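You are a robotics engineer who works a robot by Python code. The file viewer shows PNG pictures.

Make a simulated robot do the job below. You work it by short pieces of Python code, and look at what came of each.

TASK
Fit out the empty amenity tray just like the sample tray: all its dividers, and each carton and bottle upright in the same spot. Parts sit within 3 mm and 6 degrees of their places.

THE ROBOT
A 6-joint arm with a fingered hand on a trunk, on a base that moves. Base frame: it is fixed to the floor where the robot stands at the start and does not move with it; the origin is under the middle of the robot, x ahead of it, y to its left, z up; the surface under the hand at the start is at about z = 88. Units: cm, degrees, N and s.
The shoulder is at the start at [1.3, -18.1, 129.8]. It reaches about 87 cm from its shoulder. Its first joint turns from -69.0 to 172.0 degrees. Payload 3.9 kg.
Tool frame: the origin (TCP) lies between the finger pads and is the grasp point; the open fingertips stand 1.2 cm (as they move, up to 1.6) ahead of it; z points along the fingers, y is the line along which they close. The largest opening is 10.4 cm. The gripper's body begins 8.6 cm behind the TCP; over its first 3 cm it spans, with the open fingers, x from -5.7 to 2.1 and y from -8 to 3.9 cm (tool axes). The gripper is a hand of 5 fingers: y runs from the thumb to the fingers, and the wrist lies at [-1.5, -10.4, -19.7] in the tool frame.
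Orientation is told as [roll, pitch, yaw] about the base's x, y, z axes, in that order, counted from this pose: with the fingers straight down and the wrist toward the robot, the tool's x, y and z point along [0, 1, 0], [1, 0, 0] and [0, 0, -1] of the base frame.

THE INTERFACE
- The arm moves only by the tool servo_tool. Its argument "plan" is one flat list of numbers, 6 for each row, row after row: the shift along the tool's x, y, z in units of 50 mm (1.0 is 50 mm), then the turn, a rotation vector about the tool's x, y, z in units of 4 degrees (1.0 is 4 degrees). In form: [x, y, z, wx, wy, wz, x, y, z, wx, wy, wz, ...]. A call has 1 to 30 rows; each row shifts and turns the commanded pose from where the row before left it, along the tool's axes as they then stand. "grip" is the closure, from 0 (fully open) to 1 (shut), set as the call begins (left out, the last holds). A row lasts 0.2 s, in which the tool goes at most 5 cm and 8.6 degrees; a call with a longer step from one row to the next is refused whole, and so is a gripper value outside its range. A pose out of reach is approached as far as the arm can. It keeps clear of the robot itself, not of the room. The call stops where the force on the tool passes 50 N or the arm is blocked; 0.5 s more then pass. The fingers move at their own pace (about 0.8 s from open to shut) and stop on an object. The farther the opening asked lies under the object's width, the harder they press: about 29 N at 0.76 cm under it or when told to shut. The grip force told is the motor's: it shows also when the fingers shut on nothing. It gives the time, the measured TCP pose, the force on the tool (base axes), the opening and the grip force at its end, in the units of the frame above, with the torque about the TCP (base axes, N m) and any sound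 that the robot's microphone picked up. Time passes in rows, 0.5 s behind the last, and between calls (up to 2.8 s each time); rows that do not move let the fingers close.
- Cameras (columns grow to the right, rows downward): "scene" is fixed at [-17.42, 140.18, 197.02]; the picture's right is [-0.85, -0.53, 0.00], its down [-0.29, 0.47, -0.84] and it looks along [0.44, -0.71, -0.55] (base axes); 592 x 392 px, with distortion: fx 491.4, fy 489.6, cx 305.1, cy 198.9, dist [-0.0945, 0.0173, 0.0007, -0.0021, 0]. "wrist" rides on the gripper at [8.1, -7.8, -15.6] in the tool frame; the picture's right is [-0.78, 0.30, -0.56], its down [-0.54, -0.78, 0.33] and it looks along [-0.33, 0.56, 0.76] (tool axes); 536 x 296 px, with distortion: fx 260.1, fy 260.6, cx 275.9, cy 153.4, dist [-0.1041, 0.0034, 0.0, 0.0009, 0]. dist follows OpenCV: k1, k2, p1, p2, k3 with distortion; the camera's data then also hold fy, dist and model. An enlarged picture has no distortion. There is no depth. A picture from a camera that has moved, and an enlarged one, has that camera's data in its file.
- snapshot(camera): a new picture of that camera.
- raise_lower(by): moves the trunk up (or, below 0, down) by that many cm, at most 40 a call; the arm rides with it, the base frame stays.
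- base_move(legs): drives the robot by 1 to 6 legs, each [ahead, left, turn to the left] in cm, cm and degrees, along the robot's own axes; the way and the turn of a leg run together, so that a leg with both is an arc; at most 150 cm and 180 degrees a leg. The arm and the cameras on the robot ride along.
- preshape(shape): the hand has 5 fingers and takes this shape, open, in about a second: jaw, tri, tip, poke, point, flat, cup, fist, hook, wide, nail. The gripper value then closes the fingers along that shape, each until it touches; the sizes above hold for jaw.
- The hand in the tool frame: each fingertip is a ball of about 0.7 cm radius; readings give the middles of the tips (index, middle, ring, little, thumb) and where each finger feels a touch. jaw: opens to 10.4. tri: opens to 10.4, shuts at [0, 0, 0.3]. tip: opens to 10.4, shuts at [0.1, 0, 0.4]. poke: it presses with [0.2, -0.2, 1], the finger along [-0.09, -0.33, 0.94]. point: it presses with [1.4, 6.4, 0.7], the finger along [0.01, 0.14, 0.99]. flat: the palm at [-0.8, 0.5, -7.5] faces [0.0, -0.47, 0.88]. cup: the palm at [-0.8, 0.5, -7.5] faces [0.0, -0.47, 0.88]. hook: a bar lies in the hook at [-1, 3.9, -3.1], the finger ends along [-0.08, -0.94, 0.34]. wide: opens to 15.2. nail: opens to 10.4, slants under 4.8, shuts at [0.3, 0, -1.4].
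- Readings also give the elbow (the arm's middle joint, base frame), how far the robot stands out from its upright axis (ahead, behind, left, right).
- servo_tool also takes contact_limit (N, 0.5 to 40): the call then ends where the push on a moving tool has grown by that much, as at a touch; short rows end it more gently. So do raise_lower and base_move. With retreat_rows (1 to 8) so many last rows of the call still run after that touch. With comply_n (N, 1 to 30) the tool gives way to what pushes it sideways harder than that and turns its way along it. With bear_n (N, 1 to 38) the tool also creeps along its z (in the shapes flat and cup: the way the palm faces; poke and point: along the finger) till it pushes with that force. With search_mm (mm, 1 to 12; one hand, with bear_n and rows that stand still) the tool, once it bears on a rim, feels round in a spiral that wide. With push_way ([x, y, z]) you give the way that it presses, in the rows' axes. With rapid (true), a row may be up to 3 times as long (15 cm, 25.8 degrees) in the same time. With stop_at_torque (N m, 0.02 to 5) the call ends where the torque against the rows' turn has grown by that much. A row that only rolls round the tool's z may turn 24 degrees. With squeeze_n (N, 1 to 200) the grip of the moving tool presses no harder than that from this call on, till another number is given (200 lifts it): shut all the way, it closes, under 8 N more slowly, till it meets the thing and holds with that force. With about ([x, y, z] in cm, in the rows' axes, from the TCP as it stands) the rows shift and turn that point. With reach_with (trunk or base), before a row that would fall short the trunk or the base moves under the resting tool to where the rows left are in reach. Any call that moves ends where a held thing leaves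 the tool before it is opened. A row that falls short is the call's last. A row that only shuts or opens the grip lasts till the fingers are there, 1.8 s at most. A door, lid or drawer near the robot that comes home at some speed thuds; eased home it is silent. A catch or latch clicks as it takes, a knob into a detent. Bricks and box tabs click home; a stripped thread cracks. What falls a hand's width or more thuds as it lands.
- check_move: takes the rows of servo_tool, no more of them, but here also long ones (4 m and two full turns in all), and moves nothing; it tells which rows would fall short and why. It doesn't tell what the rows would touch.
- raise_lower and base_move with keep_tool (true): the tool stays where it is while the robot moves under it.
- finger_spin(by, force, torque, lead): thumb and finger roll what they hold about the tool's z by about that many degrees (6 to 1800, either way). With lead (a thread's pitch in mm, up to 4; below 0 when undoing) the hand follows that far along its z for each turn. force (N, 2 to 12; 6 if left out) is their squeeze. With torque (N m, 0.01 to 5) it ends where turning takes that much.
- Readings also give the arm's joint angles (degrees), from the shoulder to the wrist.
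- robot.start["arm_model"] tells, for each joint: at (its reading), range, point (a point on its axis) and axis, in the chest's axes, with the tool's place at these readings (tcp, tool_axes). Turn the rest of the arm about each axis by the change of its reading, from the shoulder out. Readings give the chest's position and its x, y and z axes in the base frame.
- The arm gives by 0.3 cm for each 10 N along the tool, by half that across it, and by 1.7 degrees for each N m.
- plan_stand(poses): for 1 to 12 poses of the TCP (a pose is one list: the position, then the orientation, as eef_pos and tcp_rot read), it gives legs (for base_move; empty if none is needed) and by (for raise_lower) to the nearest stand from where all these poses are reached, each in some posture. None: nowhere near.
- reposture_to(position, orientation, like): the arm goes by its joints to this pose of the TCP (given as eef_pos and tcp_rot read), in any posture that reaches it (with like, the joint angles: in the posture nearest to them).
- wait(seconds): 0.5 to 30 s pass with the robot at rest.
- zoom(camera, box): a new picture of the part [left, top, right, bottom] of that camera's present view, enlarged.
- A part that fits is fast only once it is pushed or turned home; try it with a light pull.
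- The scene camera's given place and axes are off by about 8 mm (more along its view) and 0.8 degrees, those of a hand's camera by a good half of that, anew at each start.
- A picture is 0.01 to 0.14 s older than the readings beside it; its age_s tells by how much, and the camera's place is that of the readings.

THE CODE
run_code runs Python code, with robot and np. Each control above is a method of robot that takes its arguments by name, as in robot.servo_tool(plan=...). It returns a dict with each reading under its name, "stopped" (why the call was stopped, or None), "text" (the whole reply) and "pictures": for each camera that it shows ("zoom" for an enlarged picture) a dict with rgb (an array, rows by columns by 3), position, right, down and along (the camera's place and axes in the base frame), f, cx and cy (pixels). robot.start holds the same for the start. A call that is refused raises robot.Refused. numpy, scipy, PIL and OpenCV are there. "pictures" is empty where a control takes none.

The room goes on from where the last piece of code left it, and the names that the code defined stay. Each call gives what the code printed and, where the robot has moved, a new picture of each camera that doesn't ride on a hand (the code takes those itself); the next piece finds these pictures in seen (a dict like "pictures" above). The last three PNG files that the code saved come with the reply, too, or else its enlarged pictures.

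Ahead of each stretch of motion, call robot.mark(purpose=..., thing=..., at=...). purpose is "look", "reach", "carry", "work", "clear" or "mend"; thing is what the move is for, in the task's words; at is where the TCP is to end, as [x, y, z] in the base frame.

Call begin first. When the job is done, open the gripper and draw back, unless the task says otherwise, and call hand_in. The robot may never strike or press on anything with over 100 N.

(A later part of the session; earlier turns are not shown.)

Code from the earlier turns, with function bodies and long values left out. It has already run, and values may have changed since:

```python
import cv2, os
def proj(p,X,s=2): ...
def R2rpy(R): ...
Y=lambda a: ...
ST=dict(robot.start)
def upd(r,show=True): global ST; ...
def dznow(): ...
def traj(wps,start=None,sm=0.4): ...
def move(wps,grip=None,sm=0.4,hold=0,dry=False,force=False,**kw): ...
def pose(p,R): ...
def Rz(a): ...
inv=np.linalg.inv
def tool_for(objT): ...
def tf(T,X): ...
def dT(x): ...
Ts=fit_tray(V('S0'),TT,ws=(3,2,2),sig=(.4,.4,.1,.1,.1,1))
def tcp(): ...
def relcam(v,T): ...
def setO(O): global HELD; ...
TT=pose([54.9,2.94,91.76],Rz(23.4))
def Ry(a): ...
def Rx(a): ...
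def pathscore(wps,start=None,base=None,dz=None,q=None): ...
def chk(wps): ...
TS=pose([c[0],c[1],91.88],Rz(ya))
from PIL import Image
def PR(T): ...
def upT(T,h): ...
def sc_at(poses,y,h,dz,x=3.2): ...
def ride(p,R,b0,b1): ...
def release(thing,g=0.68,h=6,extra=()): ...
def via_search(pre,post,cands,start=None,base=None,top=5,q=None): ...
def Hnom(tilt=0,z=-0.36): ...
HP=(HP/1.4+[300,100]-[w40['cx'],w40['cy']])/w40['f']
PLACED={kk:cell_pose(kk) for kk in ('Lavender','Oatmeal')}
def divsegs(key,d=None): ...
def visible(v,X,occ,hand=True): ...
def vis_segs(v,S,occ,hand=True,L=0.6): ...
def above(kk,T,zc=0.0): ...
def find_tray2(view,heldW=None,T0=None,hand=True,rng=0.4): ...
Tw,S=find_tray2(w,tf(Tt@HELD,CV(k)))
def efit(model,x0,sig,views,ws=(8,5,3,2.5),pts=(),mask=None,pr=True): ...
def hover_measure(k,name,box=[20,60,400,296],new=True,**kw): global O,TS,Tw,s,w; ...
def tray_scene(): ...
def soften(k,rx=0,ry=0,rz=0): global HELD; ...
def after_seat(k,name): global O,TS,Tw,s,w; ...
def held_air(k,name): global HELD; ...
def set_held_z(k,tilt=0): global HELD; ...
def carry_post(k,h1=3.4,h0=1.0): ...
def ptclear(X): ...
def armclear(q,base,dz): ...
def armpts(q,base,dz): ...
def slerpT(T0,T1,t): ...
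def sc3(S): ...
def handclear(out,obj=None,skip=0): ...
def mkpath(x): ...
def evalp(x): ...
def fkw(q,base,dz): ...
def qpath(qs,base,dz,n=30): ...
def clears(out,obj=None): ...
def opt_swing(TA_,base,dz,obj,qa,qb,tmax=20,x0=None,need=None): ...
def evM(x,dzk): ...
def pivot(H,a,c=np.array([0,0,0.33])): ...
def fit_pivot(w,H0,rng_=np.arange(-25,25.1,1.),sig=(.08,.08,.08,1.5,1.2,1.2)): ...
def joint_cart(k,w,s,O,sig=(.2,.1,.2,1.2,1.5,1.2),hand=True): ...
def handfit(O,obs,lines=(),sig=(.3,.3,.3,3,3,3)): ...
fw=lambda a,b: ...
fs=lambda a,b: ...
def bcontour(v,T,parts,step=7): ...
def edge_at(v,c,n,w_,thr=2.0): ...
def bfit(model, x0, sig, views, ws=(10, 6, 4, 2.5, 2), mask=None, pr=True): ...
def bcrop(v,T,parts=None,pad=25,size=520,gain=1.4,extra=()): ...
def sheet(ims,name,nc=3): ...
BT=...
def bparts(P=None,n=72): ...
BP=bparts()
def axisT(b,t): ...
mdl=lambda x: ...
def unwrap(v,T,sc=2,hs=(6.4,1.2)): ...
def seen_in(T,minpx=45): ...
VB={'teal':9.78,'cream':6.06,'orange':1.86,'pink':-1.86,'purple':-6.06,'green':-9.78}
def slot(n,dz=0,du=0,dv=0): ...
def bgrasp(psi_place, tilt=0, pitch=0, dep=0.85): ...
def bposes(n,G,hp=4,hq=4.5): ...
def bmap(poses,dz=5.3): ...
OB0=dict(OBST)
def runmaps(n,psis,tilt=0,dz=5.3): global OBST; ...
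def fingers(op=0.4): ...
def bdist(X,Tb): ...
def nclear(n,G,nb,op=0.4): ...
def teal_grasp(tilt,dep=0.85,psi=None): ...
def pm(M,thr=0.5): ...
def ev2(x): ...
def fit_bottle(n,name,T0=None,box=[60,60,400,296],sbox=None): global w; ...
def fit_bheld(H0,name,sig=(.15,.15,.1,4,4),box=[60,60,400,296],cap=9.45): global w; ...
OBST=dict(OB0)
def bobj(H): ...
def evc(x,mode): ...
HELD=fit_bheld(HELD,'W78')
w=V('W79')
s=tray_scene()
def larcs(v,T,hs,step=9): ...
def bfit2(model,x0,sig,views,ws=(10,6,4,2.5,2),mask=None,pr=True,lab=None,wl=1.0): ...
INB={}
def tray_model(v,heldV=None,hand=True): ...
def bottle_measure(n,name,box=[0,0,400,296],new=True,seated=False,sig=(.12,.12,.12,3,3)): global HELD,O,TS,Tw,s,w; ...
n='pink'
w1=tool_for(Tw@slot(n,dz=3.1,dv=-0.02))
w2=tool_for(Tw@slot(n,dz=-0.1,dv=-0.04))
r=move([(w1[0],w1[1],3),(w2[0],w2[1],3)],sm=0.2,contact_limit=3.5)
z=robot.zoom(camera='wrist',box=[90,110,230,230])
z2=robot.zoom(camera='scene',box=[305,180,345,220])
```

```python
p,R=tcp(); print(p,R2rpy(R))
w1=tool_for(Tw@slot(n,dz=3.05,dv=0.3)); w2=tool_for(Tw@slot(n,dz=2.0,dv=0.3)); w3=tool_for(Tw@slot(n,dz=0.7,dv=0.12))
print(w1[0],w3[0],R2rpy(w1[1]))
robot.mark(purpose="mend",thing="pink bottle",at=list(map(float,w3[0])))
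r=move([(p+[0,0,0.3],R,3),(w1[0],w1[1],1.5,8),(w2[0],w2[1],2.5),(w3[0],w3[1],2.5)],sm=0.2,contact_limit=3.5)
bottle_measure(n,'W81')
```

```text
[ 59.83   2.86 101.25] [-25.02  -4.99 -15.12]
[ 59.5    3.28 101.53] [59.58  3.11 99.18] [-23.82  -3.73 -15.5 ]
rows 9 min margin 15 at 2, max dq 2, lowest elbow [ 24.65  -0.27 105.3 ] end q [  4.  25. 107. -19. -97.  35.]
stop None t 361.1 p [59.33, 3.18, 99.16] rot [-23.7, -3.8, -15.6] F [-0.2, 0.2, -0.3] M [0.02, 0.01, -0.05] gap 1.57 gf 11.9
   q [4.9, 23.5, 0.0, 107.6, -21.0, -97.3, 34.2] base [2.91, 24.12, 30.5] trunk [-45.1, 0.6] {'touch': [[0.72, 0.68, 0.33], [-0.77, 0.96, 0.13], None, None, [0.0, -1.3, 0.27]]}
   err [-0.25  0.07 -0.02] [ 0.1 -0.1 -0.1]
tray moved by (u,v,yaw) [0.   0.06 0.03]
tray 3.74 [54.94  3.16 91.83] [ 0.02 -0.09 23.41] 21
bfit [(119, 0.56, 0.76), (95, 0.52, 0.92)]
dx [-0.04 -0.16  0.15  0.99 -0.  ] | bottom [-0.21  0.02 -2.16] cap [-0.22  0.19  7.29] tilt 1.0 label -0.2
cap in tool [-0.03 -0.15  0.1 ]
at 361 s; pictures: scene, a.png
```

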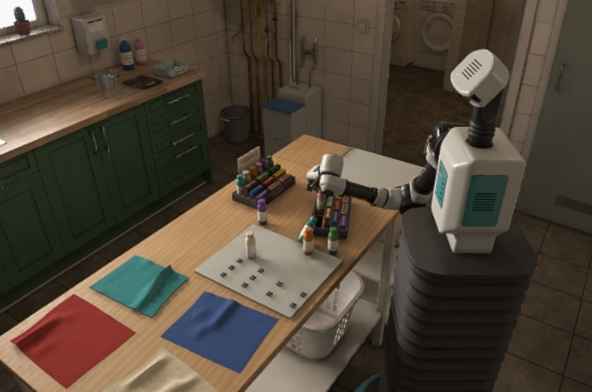

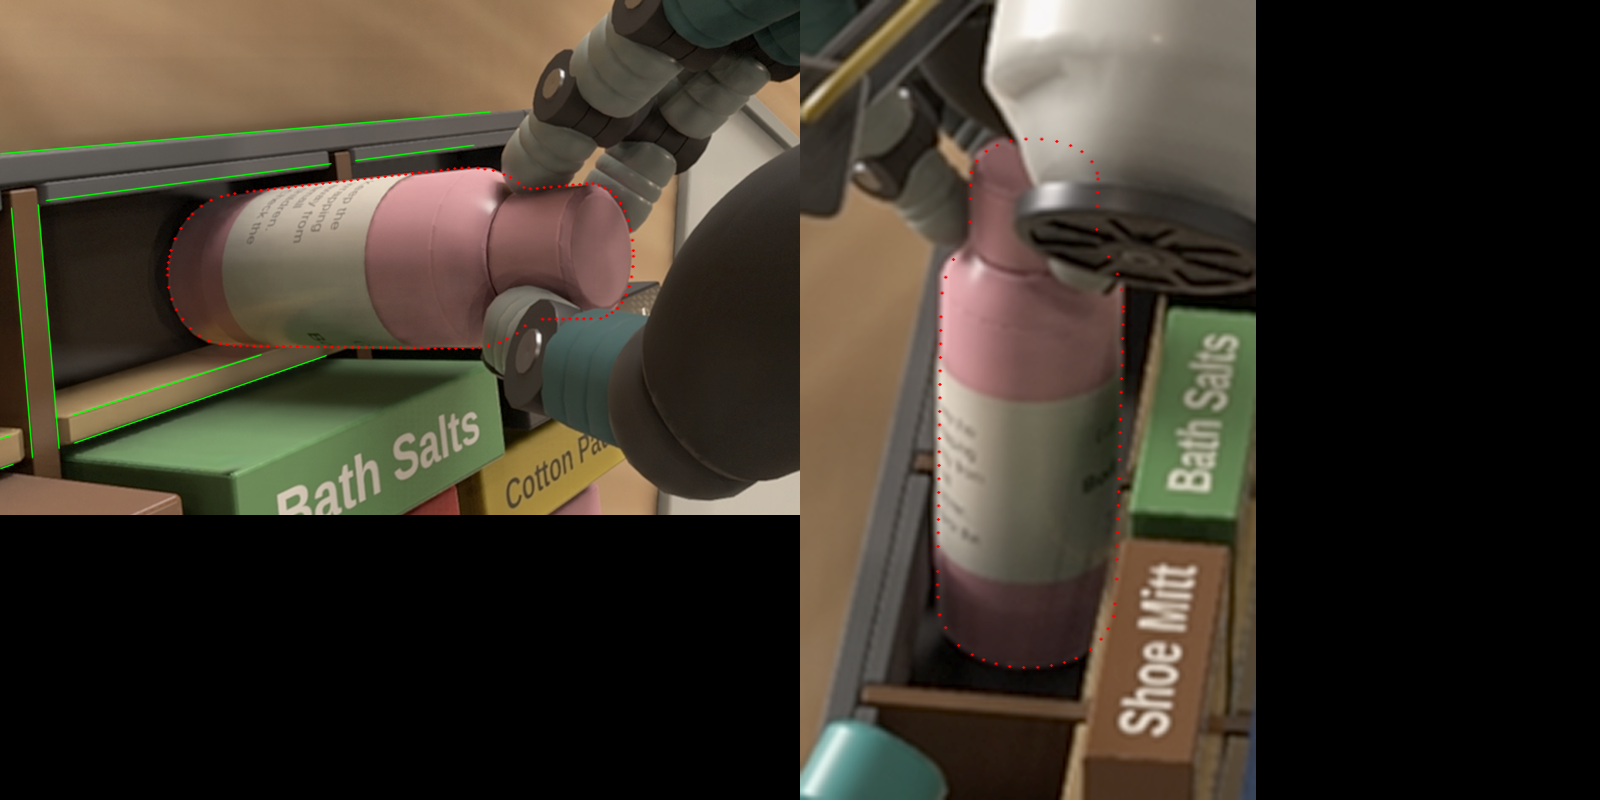

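```python
p,R=tcp()
w1=tool_for(Tw@slot(n,dz=0.25,du=0.03)); w2=tool_for(Tw@slot(n,dz=-0.45,du=0.03))
print(p,w1[0],w2[0],R2rpy(w1[1]))
robot.mark(purpose="carry",thing="pink bottle",at=list(map(float,w2[0]+[0,0,0.4])))
r=move([(w1[0],w1[1],1.2,5),(w2[0],w2[1],1.2)],sm=0.2,contact_limit=2.5)
bottle_measure(n,'W82')
```

```text
[59.45  3.25 99.21] [59.75  3.17 98.94] [59.75  3.17 98.24] [-22.99  -3.09 -15.49]
rows 6 min margin 18 at 0, max dq 2, lowest elbow [ 24.65  -0.2  105.28] end q [  4.  25. 106. -18. -95.  36.]
stop stopped in row 6: the force on the tool changed by as much as was asked; the commanded pose now lies on the row's line, as far along as the tool got t 362.8 p [59.76, 3.32, 98.88] rot [-22.7, -3.2, -15.3] F [-0.3, 0.8, -0.7] M [0.02, 0.01, -0.01] gap 1.58 gf 12.0
   q [4.8, 24.3, 0.0, 107.1, -19.0, -96.4, 35.0] base [2.91, 24.12, 30.5] trunk [-45.1, 0.6] {'touch': [[0.58, 0.72, 0.34], [-0.71, 1.02, 0.18], None, None, [-0.15, -1.33, 0.28]]}
   err [0.01 0.15 0.64] [ 0.25 -0.18  0.21]
tray moved by (u,v,yaw) [ 0.    0.04 -0.05]
tray 3.67 [54.92  2.87 91.59] [-0.03 -0.08 23.49] 18
bfit [(124, 0.73, 0.73), (95, 0.76, 0.67)]
dx [ 0.07  0.14 -0.07 -1.07 -0.78] | bottom [ 0.1   0.33 -2.38] cap [0.17 0.13 7.07] tilt 1.3 label 0.3
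cap in tool [-0.14 -0.11  0.22]
at 363 s; pictures: scene, a.png
```

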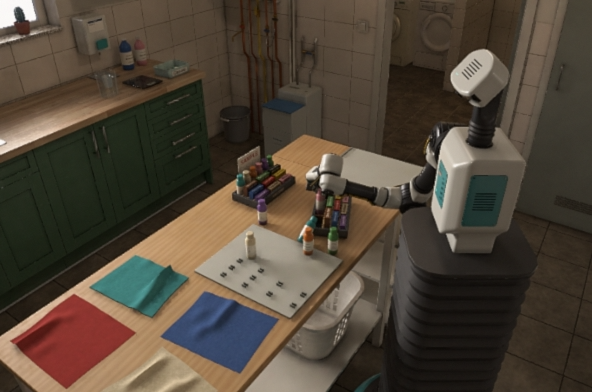

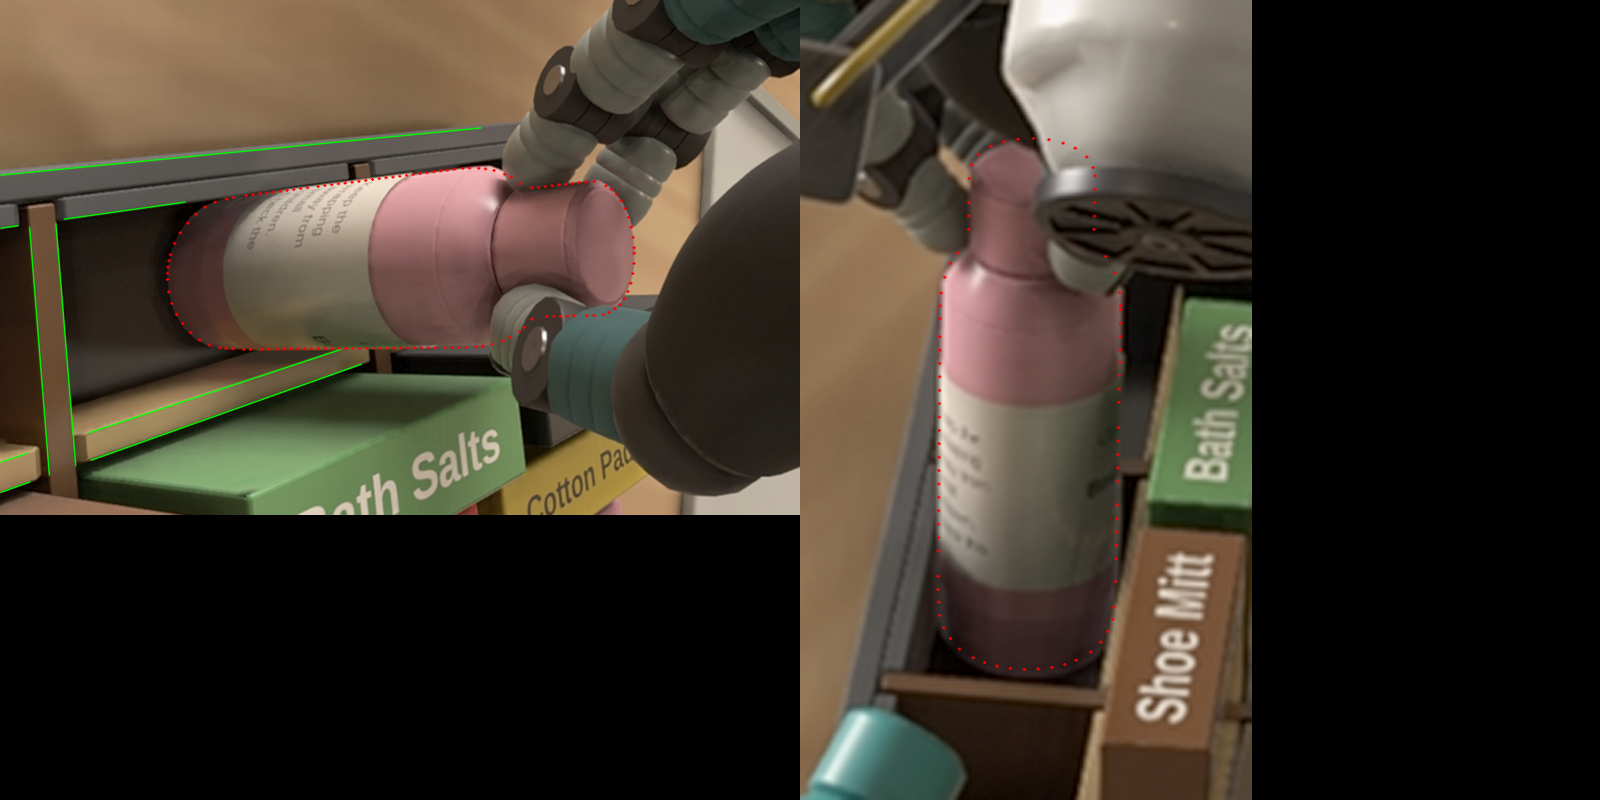

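```python
def bmask(vs,Oref,inb,hand=True):
    for i,v_ in enumerate(vs):
        dist=np.linalg.norm((Oref[:3,3]-v_['position'])[:2]); P_=[]
        for T in inb:
            if np.linalg.norm((T[:3,3]-v_['position'])[:2])<dist-0.5: P_+=[cv2.convexHull(proj(v_,tf(T,Q_[::5]),1).astype(np.float32)) for Q_ in BP]
        for kk,T in PLACED.items():
            X=above(kk,T)
            if v_['position'][0]<1.5 and ((X-v_['position'])@v_['along']).min()>1: P_.append(cv2.convexHull(proj(v_,X,1).astype(np.float32)))
        if v_.get('wr') and hand: P_.append((HP*v_['f']+[v_['cx'],v_['cy']]).astype(np.float32)[5:])
        v_['occ']=P_; v_['mg']=5 if v_.get('wr') else 2
    return lambda v_,c:any(cv2.pointPolygonTest(P_,(float(c[0]),float(c[1])),True)>-v_['mg'] for P_ in v_['occ'])
def seated(n,tilt=2.0,use=(0,1),Tw_=None,x0=(0,0,0,0),show=True):
    vs=[relcam(w,Tw if Tw_ is None else Tw_),relcam(s,Ts)]; vs[0]['wr']=True; vs[1]['step']=4; vs[1]['wsc']=0.5
    mask=bmask(vs,slot(n),[T for m,T in INB.items() if m!=n]); ims=[];res=[]
    mk=lambda x:slot(n,0,x[0],x[1])@dT(np.r_[0,0,0,x[2],x[3],0])
    for i in use:
        x=bfit2(lambda x:[mk(x)],np.array(x0,float),(.5,.5,tilt,tilt),[vs[i]],ws=(12,8,6,4,2.5,2),mask=mask); O_=mk(x); res.append(O_)
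        print(['wrist','scene'][i],'foot',x[:2].round(2),'cap',(tf(O_,[0,0,9.45])[:2]-[4.25,VB[n]]).round(2)); ims.append(bcrop(vs[i],O_,BP,pad=(100,40)[i],size=800))
    if show: sheet(ims,'a.png',len(ims))
    return res
_=seated('pink')
```

```text
bfit [(122, 0.59, 0.6)]
wrist foot [0.06 0.15] cap [ 0.17 -0.19]
bfit [(101, 0.29, 0.91)]
scene foot [0.13 0.18] cap [ 0.17 -0.19]
at 363 s; pictures: a.png
```

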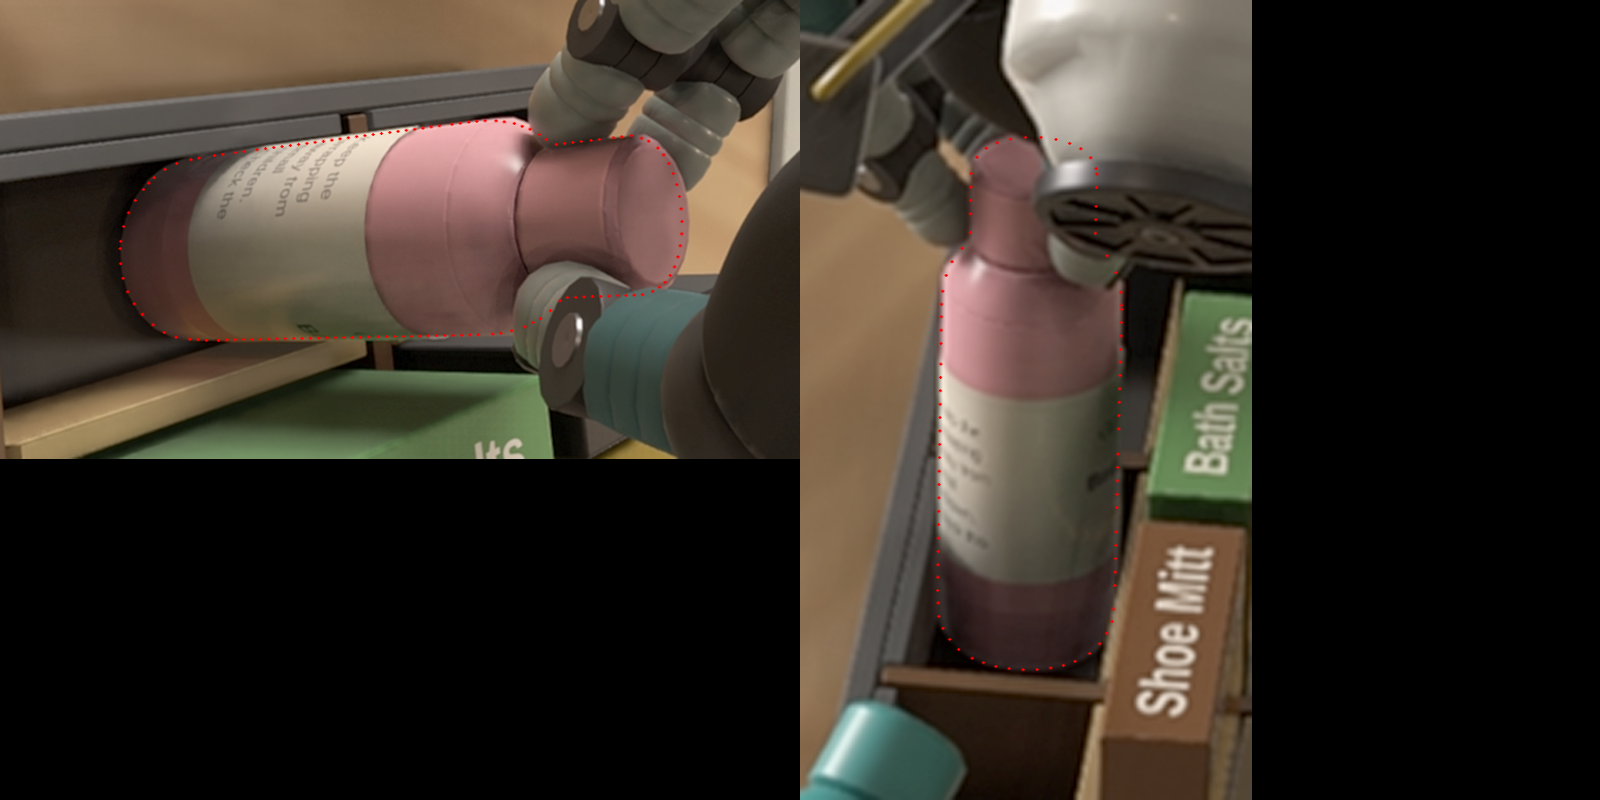

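```python
Oc=_[0].copy(); Oc[:3,3]=(_[0][:3,3]+_[1][:3,3])/2; setO(Oc); p,R=tcp()
w1=tool_for(Tw@slot(n,dz=0.14,du=0.05,dv=-0.05)); w2=tool_for(Tw@slot(n,dz=-0.35,du=0.05,dv=-0.05))
print(p,w1[0],w2[0],R2rpy(w1[1]))
robot.mark(purpose="carry",thing="pink bottle",at=list(map(float,w2[0]+[0,0,0.35])))
r=move([(w1[0],w1[1],1.2,5),(w2[0],w2[1],1.2)],sm=0.2,contact_limit=2.0)
bottle_measure(n,'W83'); _=seated(n)
```

```text
[59.81  3.23 98.82] [59.61  3.3  98.96] [59.61  3.3  98.47] [-23.93  -5.12 -15.09]
rows 6 min margin 19 at 0, max dq 1, lowest elbow [ 23.92   0.03 104.93] end q [  3.  24. 107. -21. -94.  36.]
stop stopped in row 6: the force on the tool changed by as much as was asked; the commanded pose now lies on the row's line, as far along as the tool got t 364.6 p [59.59, 3.27, 98.71] rot [-24.0, -4.7, -15.1] F [-0.9, 0.5, -0.9] M [-0.03, 0.02, 0.01] gap 1.52 gf 12.3
   q [4.5, 22.9, 0.0, 107.0, -22.1, -95.6, 34.3] base [2.91, 24.12, 30.5] trunk [-45.1, 0.6] {'touch': [[0.68, 0.69, 0.48], [-0.69, 0.96, 0.21], None, None, [-0.11, -1.28, 0.23]]}
   err [-0.02 -0.03  0.24] [ 0.04  0.43 -0.02]
tray moved by (u,v,yaw) [ 0.    0.05 -0.02]
tray 3.7 [54.68  3.17 91.62] [ 0.08 -0.   23.43] 20
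bfit [(116, 0.69, 0.72), (71, 0.64, 0.87)]
dx [ 0.03 -0.31  0.3   1.36 -0.4 ] | bottom [-0.12 -0.43 -2.34] cap [ 0.   -0.23  7.11] tilt 1.5 label -0.0
cap in tool [-0.15 -0.11  0.23]
bfit [(90, 0.59, 0.73)]
wrist foot [-0.05 -0.13] cap [-0.01 -0.11]
bfit [(90, 0.35, 0.93)]
scene foot [-0.12 -0.1 ] cap [ 0.   -0.13]
at 365 s; pictures: scene, a.png
```

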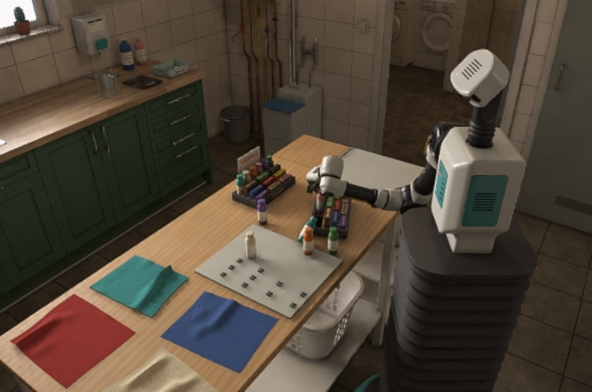

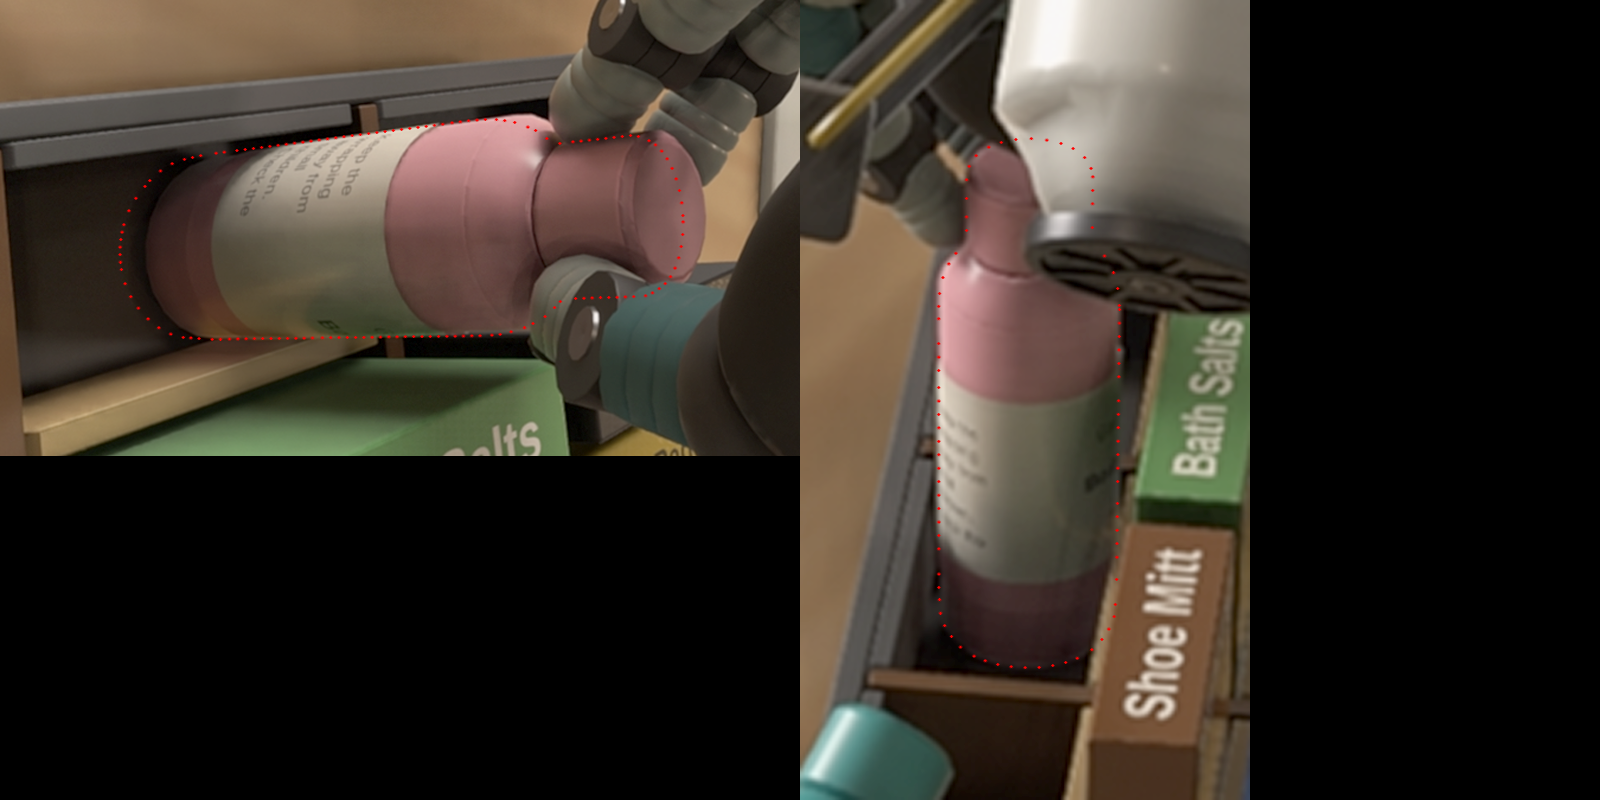

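```python
def tray_over(w,Tw,TS,name='a.png',box=None):
    im=np.ascontiguousarray((255*(w['rgb']/255.)**(1/1.6)).astype(np.uint8))
    for a,b in TS:
        u=proj(w,tf(Tw,np.array([a,b])),1); cv2.line(im,tuple(int(round(z*16)) for z in u[0]),tuple(int(round(z*16)) for z in u[1]),(0,255,0),1,cv2.LINE_AA,4)
    Image.fromarray(im if box is None else im[box[1]:box[3],box[0]:box[2]]).save(name)
tray_over(w,Tw,TS); print(w['rgb'].shape)
```

```text
(1575, 2040, 3)
at 365 s; pictures: none, as the robot has not moved
```

```python
U=proj(w,tf(Tw,TS.reshape(-1,3)),1); print(U.min(0),U.max(0))
tray_over(w,Tw,TS,'b.png',box=[300,450,1700,1400])
```

```text
[ 77.06 900.47] [1399.52 1538.99]
at 365 s; pictures: b.png
```

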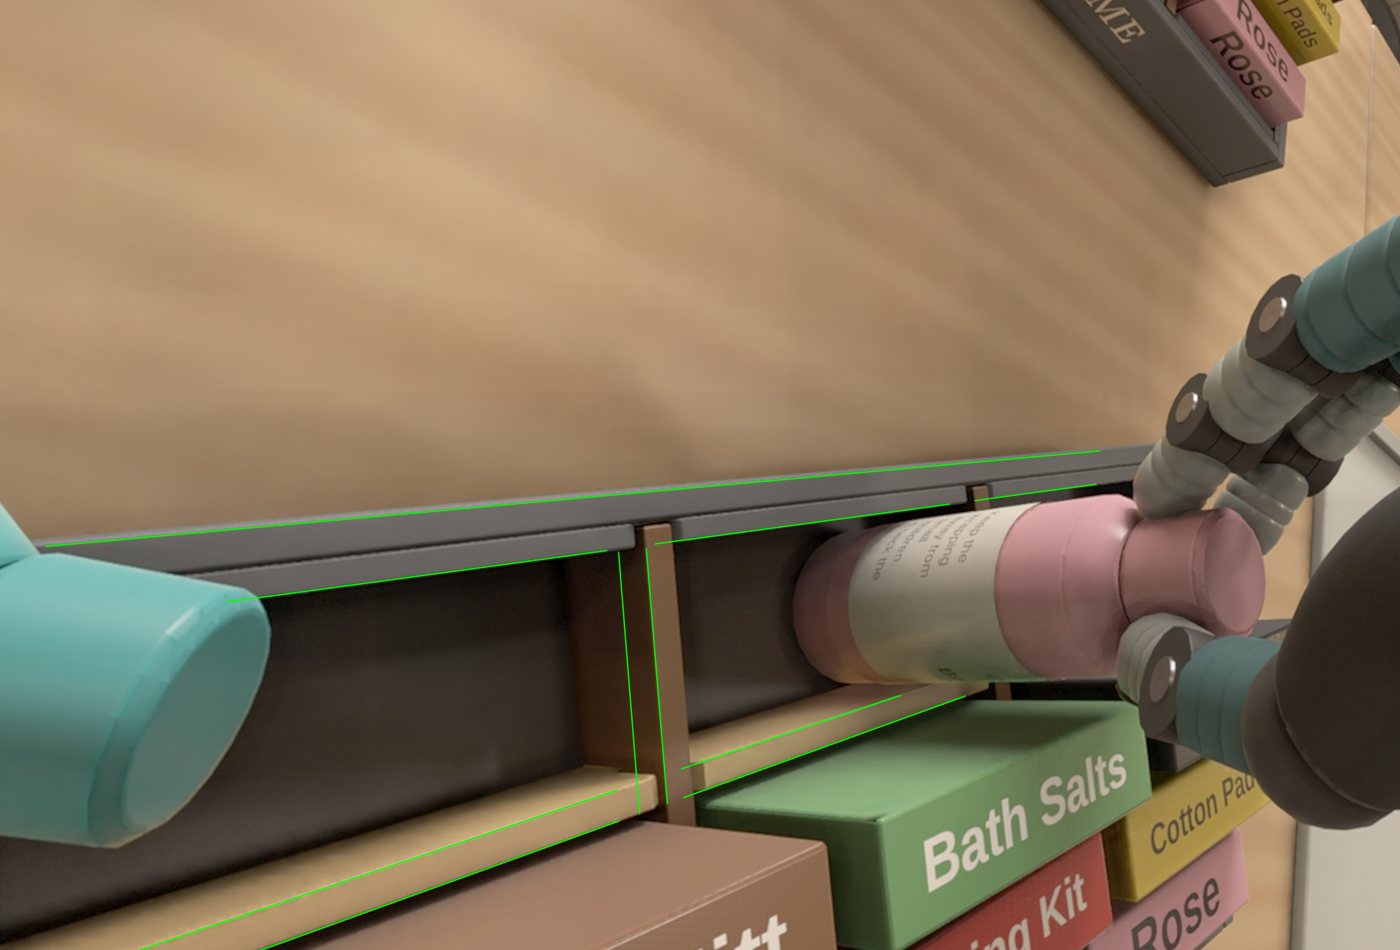

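```python
TW0=pose([54.9,2.87,91.59],Rz(23.4))
Tw,TS=find_tray2(w,tf(pose(*tcp())@HELD,np.vstack(BP)[::7]),T0=TW0,rng=0.16)
_=seated(n); tray_over(w,Tw,TS,'b.png',box=[700,800,1700,1400])
```

```text
tray 3.69 [54.87  2.76 91.65] [-0.04 -0.09 23.43] 21
bfit [(112, 0.6, 0.69)]
wrist foot [-0.17 -0.17] cap [ 0.01 -0.13]
bfit [(90, 0.35, 0.93)]
scene foot [-0.12 -0.1 ] cap [ 0.   -0.13]
at 365 s; pictures: a.png, b.png
```

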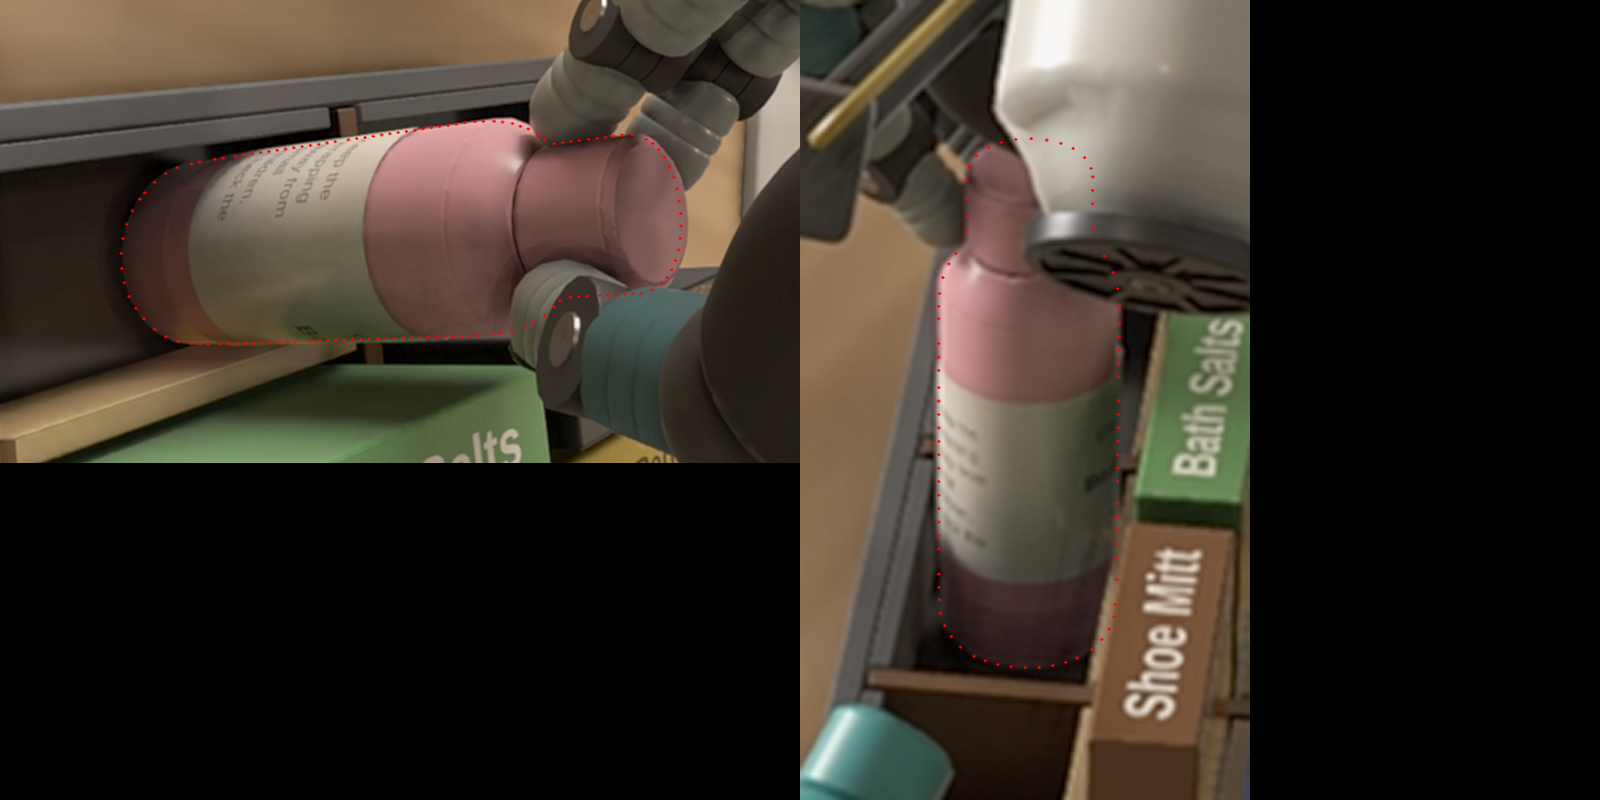

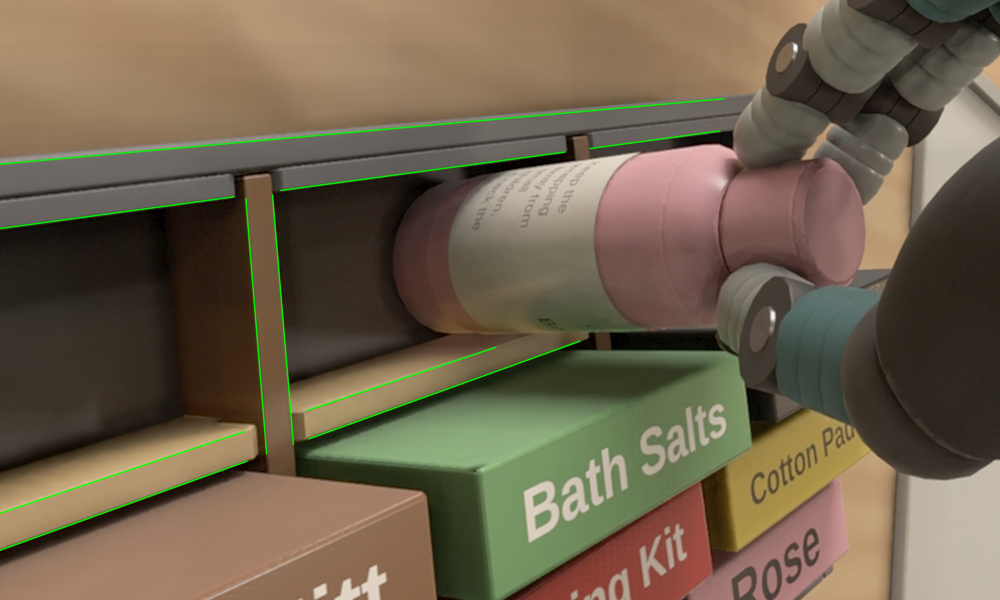

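```python
INB['pink']=slot('pink',0,-0.12,-0.12); OBST['pink_in']=tf(TT@INB['pink'],[0,0,10.48]); print(OBST['pink_in'])
base=ST['robot x, y, heading']
for nn,nb in (('purple',['pink']),('green',['purple'])):
  for psi in (-22,-18,-14,-10,0):
    for tilt in (-24,-18,-12):
        G=bgrasp(psi,tilt); a,b=bposes(nn,G)
        print(nn,psi,tilt,'pick',round(sc_at(a,base[1],base[2],dznow(),base[0]),2),'place',round(sc_at(b,base[1],base[2],dznow(),base[0]),2),'nclear',round(nclear(nn,G,nb),2),R2rpy(a[0][1]).round(0))
```

```text
[59.48  2.76 99.56]
purple -22 -24 pick 1.03 place 0.88 nclear 0.45 [-24.   0. 115.]
purple -22 -18 pick 0.0 place 1.12 nclear 0.64 [-18.   0. 115.]
purple -22 -12 pick -9 place 1.01 nclear 0.81 [-12.   0. 115.]
purple -18 -24 pick 0.7 place 1.09 nclear 0.61 [-24.  -0. 119.]
purple -18 -18 pick -9 place 1.29 nclear 0.81 [-18.   0. 119.]
purple -18 -12 pick -9 place 0.83 nclear 1.0 [-12.   0. 119.]
purple -14 -24 pick 0.0 place 1.32 nclear 0.8 [-24.   0. 123.]
purple -14 -18 pick -9 place 1.15 nclear 1.0 [-18.   0. 123.]
purple -14 -12 pick -9 place 0.59 nclear 1.19 [-12.   0. 123.]
purple -10 -24 pick -9 place 1.41 nclear 0.99 [-24.   0. 127.]
purple -10 -18 pick -9 place 0.98 nclear 1.19 [-18.   0. 127.]
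purple -10 -12 pick -9 place 0.0 nclear 1.37 [-12.   0. 127.]
purple 0 -24 pick -9 place 0.99 nclear 1.5 [-24.   0. 137.]
purple 0 -18 pick -9 place 0.12 nclear 1.69 [-18.   0. 137.]
purple 0 -12 pick -9 place -9 nclear 1.84 [-12.   0. 137.]
green -22 -24 pick 1.24 place 1.28 nclear 0.26 [-24.   0. 150.]
green -22 -18 pick 1.47 place 1.15 nclear 0.36 [-18.   0. 150.]
green -22 -12 pick 0.69 place 0.56 nclear 0.46 [-12.  -0. 150.]
green -18 -24 pick 1.35 place 1.41 nclear 0.42 [-24.   0. 154.]
green -18 -18 pick 1.31 place 0.98 nclear 0.55 [-18.   0. 154.]
green -18 -12 pick 0.29 place 0.0 nclear 0.65 [-12.   0. 154.]
green -14 -24 pick 1.47 place 1.27 nclear 0.59 [-24.   0. 158.]
green -14 -18 pick 0.88 place 0.76 nclear 0.73 [-18.   0. 158.]
green -14 -12 pick -0.11 place -9 nclear 0.84 [-12.   0. 158.]
green -10 -24 pick 1.43 place 1.09 nclear 0.76 [-24.  -0. 162.]
green -10 -18 pick 0.45 place 0.44 nclear 0.92 [-18.   0. 162.]
green -10 -12 pick -0.49 place -9 nclear 1.02 [-12.   0. 162.]
green 0 -24 pick 0.27 place 0.34 nclear 1.24 [-24.   0. 172.]
green 0 -18 pick -0.59 place -9 nclear 1.39 [-18.   0. 172.]
green 0 -12 pick -1.43 place -9 nclear 1.48 [-12.   0. 172.]
at 365 s; pictures: none, as the robot has not moved
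```

```python
n='purple'; G=bgrasp(-21.5,-24); ST.pop('_T',None); p,R=tcp()
Hv=upT(BT[n]@G,3.3); print(Hv[:3,3],R2rpy(Hv[:3,:3]))
pre=[(p+[0,0,0.01],R,0.03),(p+[0,0,2.2],R,10),(p+[0,0,4.5],R,18)]; post=[PR(Hv)]
cands=[[]]
for x_,y_ in ((67,11),(70,8),(64,14),(72,14)):
  for z_ in (104,107):
    for tl in (-24,-12,0):
      for pt in (0,-12,12):
        cands.append([(np.array([x_,y_,z_]),Y(50)@Rx(pt)@Ry(tl))])
res=via_search(pre,post,cands)
print(pathscore(pre+post)); print(clears(traj(pre+post)[1]).round(1))
```

```text
[ 75.22  19.65 101.37] [-24.    0.  115.1]
(1.23, 23, [16.1, 4.9, 8.3]) []
(1.23, 23, [15.7, 4.9, 8.3]) [([67, 11, 104], [-24.0, 0.0, 50.0])]
(1.23, 23, [16.1, 4.9, 8.3]) [([67, 11, 104], [-24.0, -12.0, 50.0])]
(1.23, 23, [15.1, 4.9, 8.3]) [([67, 11, 104], [-24.0, 12.0, 50.0])]
(1.23, 23, [15.5, 4.9, 8.3]) [([67, 11, 104], [-12.0, 0.0, 50.0])]
(array([16.1,  4.9,  8.3]), 23)
[0.3 0.3 0.6 1.6 2.5 2.5 2.6 2.8 3.3 3.9 4.8 5.8 6.9 6.7 5.7 4.6 3.7 3.  2.5 2.2 2.1 2.  2. ]
at 365 s; pictures: none, as the robot has not moved
```

```python
r=release('pink bottle',g=0.66,h=4.5)
robot.mark(purpose="reach",thing="purple bottle",at=list(map(float,(BT[n]@G)[:3,3])))
print(chk([PR(Hv)]))
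r=move([PR(Hv)],grip=0.56)
T1=fit_bottle(n,'W84')
s=tray_scene(); _=seated('pink',tilt=0.01,use=(1,),show=False); Image.fromarray(s['rgb']).save('b.png')
```

```text
rows 6 min margin 13 at 5, max dq 3, lowest elbow [ 24.14  -0.02 105.03] end q [   7.   27.  112.  -18. -102.   32.]
stop None t 366.9 p [59.43, 3.32, 103.23] rot [-24.0, -4.7, -15.1] F [0.8, 0.1, 0.0] M [0.0, -0.01, 0.01] gap 3.51 gf 0.0
   q [7.7, 25.1, 0.0, 111.8, -20.2, -102.6, 31.0] base [2.91, 24.12, 30.5] trunk [-45.1, 0.6] {}
   err [-0.16  0.05  0.02] [0. 0. 0.]
every row is in reach
rows 20 min margin 14 at 0, max dq 10, lowest elbow [ 26.02  -0.47 105.94] end q [  50.   31.   52.   61.  -91. -106.]
stop None t 371.9 p [75.45, 19.58, 101.49] rot [-24.1, 0.0, 114.7] F [0.6, 0.0, 0.1] M [0.04, 0.01, -0.01] gap 4.37 gf 0.1
   q [49.4, 30.5, 0.0, 53.8, 61.3, -91.3, -104.1] base [2.91, 24.12, 30.5] trunk [-45.1, 0.6] {}
   err [ 0.23 -0.07  0.12] [ 0.04 -0.09 -0.4 ]
bfit [(114, 0.89, 0.63)]
wrist: d [-0.39 -0.22  0.09] at [74.97 19.45 88.21] pic-eef [-0.07 -0.17  0.13]
tray moved by (u,v,yaw) [-0.    0.04 -0.  ]
bfit [(98, 0.48, 0.91)]
scene foot [-0.09 -0.19] cap [-0.09 -0.19]
at 372 s; pictures: scene, a.png, b.png
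```

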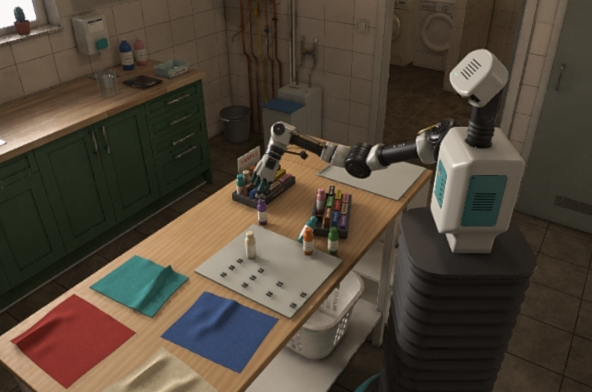

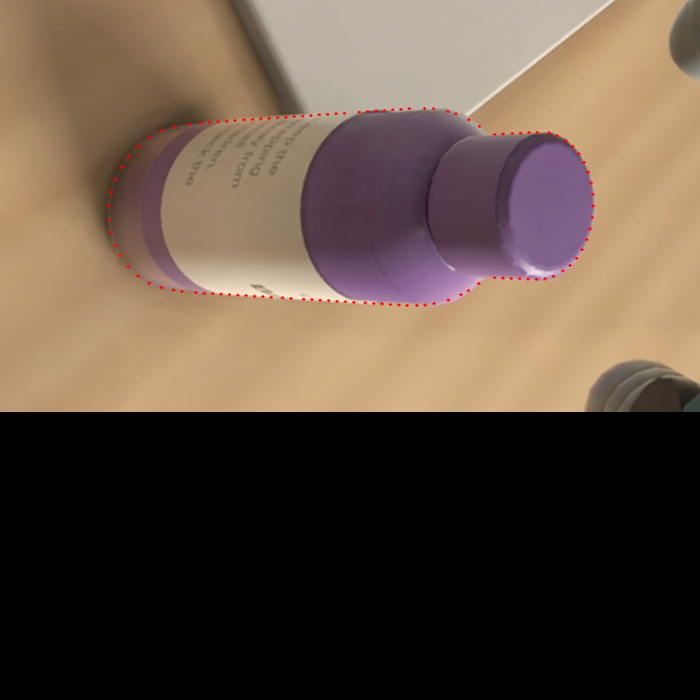

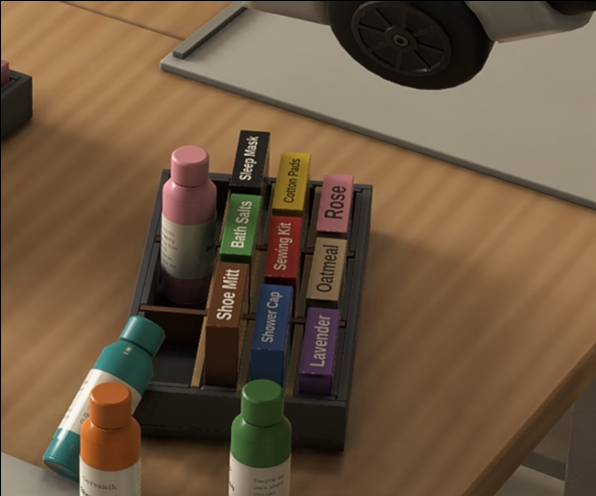

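```python
Pk=T1@G; p,R=tcp()
r=move([(Pk[:3,3]+[0,0,1.6],Pk[:3,:3],8),(Pk[:3,3],Pk[:3,:3],6)],grip=0.56,sm=0.2,contact_limit=5)
print(r['stopped'])
T2=fit_bottle(n,'W85',T0=T1); Tt=pose(*tcp()); print('cap in tool',tf(inv(Tt)@T2,[0,0,9.63]).round(2))
```

```text
rows 4 min margin 24 at 0, max dq 2, lowest elbow [ 41.66   6.84 118.17] end q [  48.   30.   48.   61.  -88. -109.]
stop None t 373.9 p [74.81, 19.42, 97.91] rot [-24.0, 0.3, 115.3] F [0.4, -0.1, -0.2] M [-0.02, 0.02, -0.01] gap 4.37 gf 0.0
   q [47.8, 29.4, 0.0, 50.4, 60.7, -88.3, -108.1] base [2.91, 24.12, 30.5] trunk [-45.1, 0.6] {}
   err [-0.02 -0.   -0.25] [-0.27 -0.13  0.2 ]
None
bfit [(130, 0.49, 0.7)]
wrist: d [ 0.19  0.16 -0.07] at [75.16 19.61 88.15] pic-eef [0.16 0.16 0.13]
cap in tool [-0.06 -0.05  0.32]
at 374 s; pictures: scene, a.png
```

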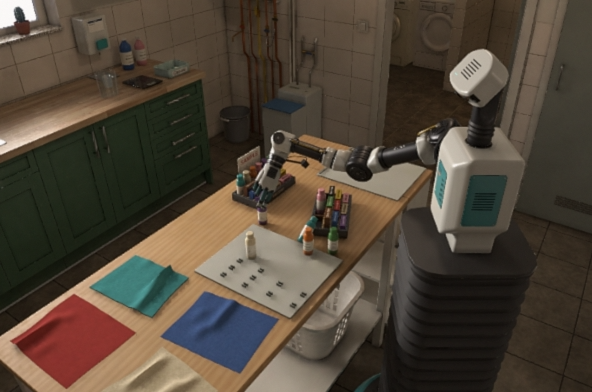

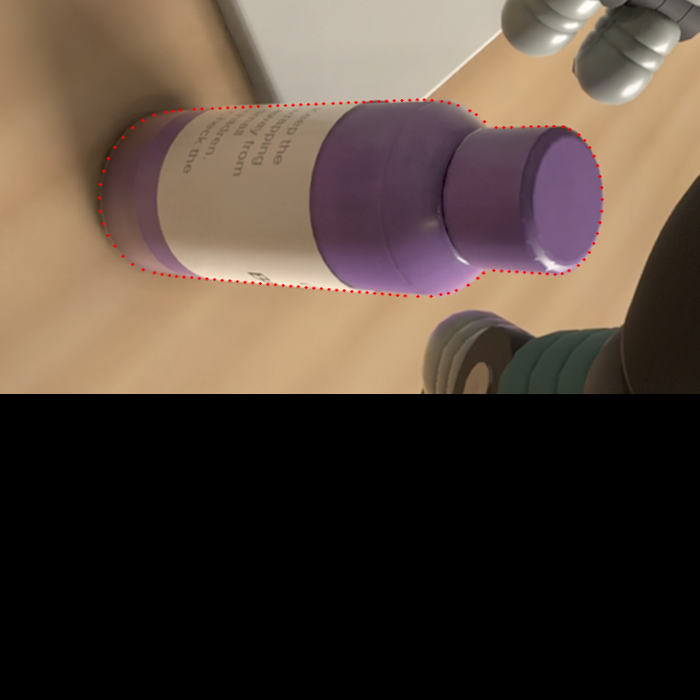

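```python
r=upd(robot.servo_tool(plan=[0]*12,grip=1.0,squeeze_n=12))
HELD=fit_bheld(inv(Tt)@T2,'W86')
OBST.pop('purple',None); OB0.pop('purple',None)
ST.pop('_T',None); p,R=tcp()
# carry path
a=tool_for(TT@slot(n,dz=2.68+2.6,du=1.6,dv=-0.6)); b=tool_for(TT@slot(n,dz=2.68+1.0,du=0.25,dv=-0.3))
print(a[0],R2rpy(a[1]),b[0])
pre=[(p+[0,0,3],R,12)]; post=[(a[0],a[1]),(b[0],b[1],6)]
Ob=pose(*tcp())@HELD
def mid(x_,y_,z_,f): # bottle kept upright
    yaw0=np.degrees(np.arctan2(Ob[1,0],Ob[0,0])); yaw1=23.4+180; d=(yaw1-yaw0+180)%360-180
    return tool_for(pose([x_,y_,z_],Rz(yaw0+f*d)))
cands=[[mid(x_,y_,z_,f)] for x_,y_ in ((70,8),(68,5),(70,4)) for z_ in (93,95) for f in (0.5,0.7)]
res=via_search(pre,post,cands)
for r_ in res[:3]: print(clears(traj(pre+list(r_[3])+post)[1],bobj(HELD)).round(1))
```

```text
stop None t 375.7 p [74.83, 19.44, 97.91] rot [-24.0, 0.3, 115.3] F [0.2, -0.9, 1.0] M [0.01, -0.03, 0.01] gap 1.59 gf 12.1
   q [47.9, 29.4, 0.0, 50.4, 60.6, -88.3, -108.1] base [2.91, 24.12, 30.5] trunk [-45.1, 0.6] {'touch': [[0.67, 0.75, 0.48], [-0.73, 0.99, 0.19], None, None, [0.08, -1.25, 0.36]]}
bfit [(94, 0.66, 0.62)]
held d [-0.08 -0.01 -0.04 -0.39 -0.93] cap in tool [ 0.08 -0.    0.5 ] axis [-0.01  0.01  1.  ]
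[ 62.96  -0.73 104.3 ] [-23.68  -0.71 -21.43] [ 61.6   -0.99 102.7 ]
(1.08, 24, [10.8, 4.6, 12.6]) [([69.9, 8.1, 102.9], [-24.0, -1.0, 47.0])]
(1.08, 24, [10.8, 4.6, 11.1]) [([70.0, 8.1, 102.9], [-24.0, -1.0, 20.0])]
(1.08, 24, [10.8, 4.6, 12.6]) [([69.9, 8.1, 104.9], [-24.0, -1.0, 47.0])]
(1.08, 24, [10.8, 4.6, 11.8]) [([70.0, 8.1, 104.9], [-24.0, -1.0, 20.0])]
(1.08, 24, [10.8, 4.6, 12.6]) [([67.9, 5.1, 102.9], [-24.0, -1.0, 47.0])]
[0.  0.9 2.  2.3 2.5 2.7 3.  3.2 3.4 3.6 3.8 4.  4.2 4.3 4.  3.1 2.5 2.1 1.9 1.6 1.5 1.4 1.1 0.9]
[0.  0.9 2.  2.2 2.4 2.5 2.7 2.8 3.  3.1 3.3 3.5 3.6 3.8 3.9 4.1 4.4 3.2 2.1 1.8 1.4 1.3 1.1 0.9]
[0.  1.  2.2 2.7 3.1 3.5 4.  4.4 4.8 5.3 5.7 5.9 5.9 5.5 4.6 3.9 3.2 2.5 1.9 1.6 1.5 1.4 1.1 0.9]
at 376 s; pictures: scene, a.png
```

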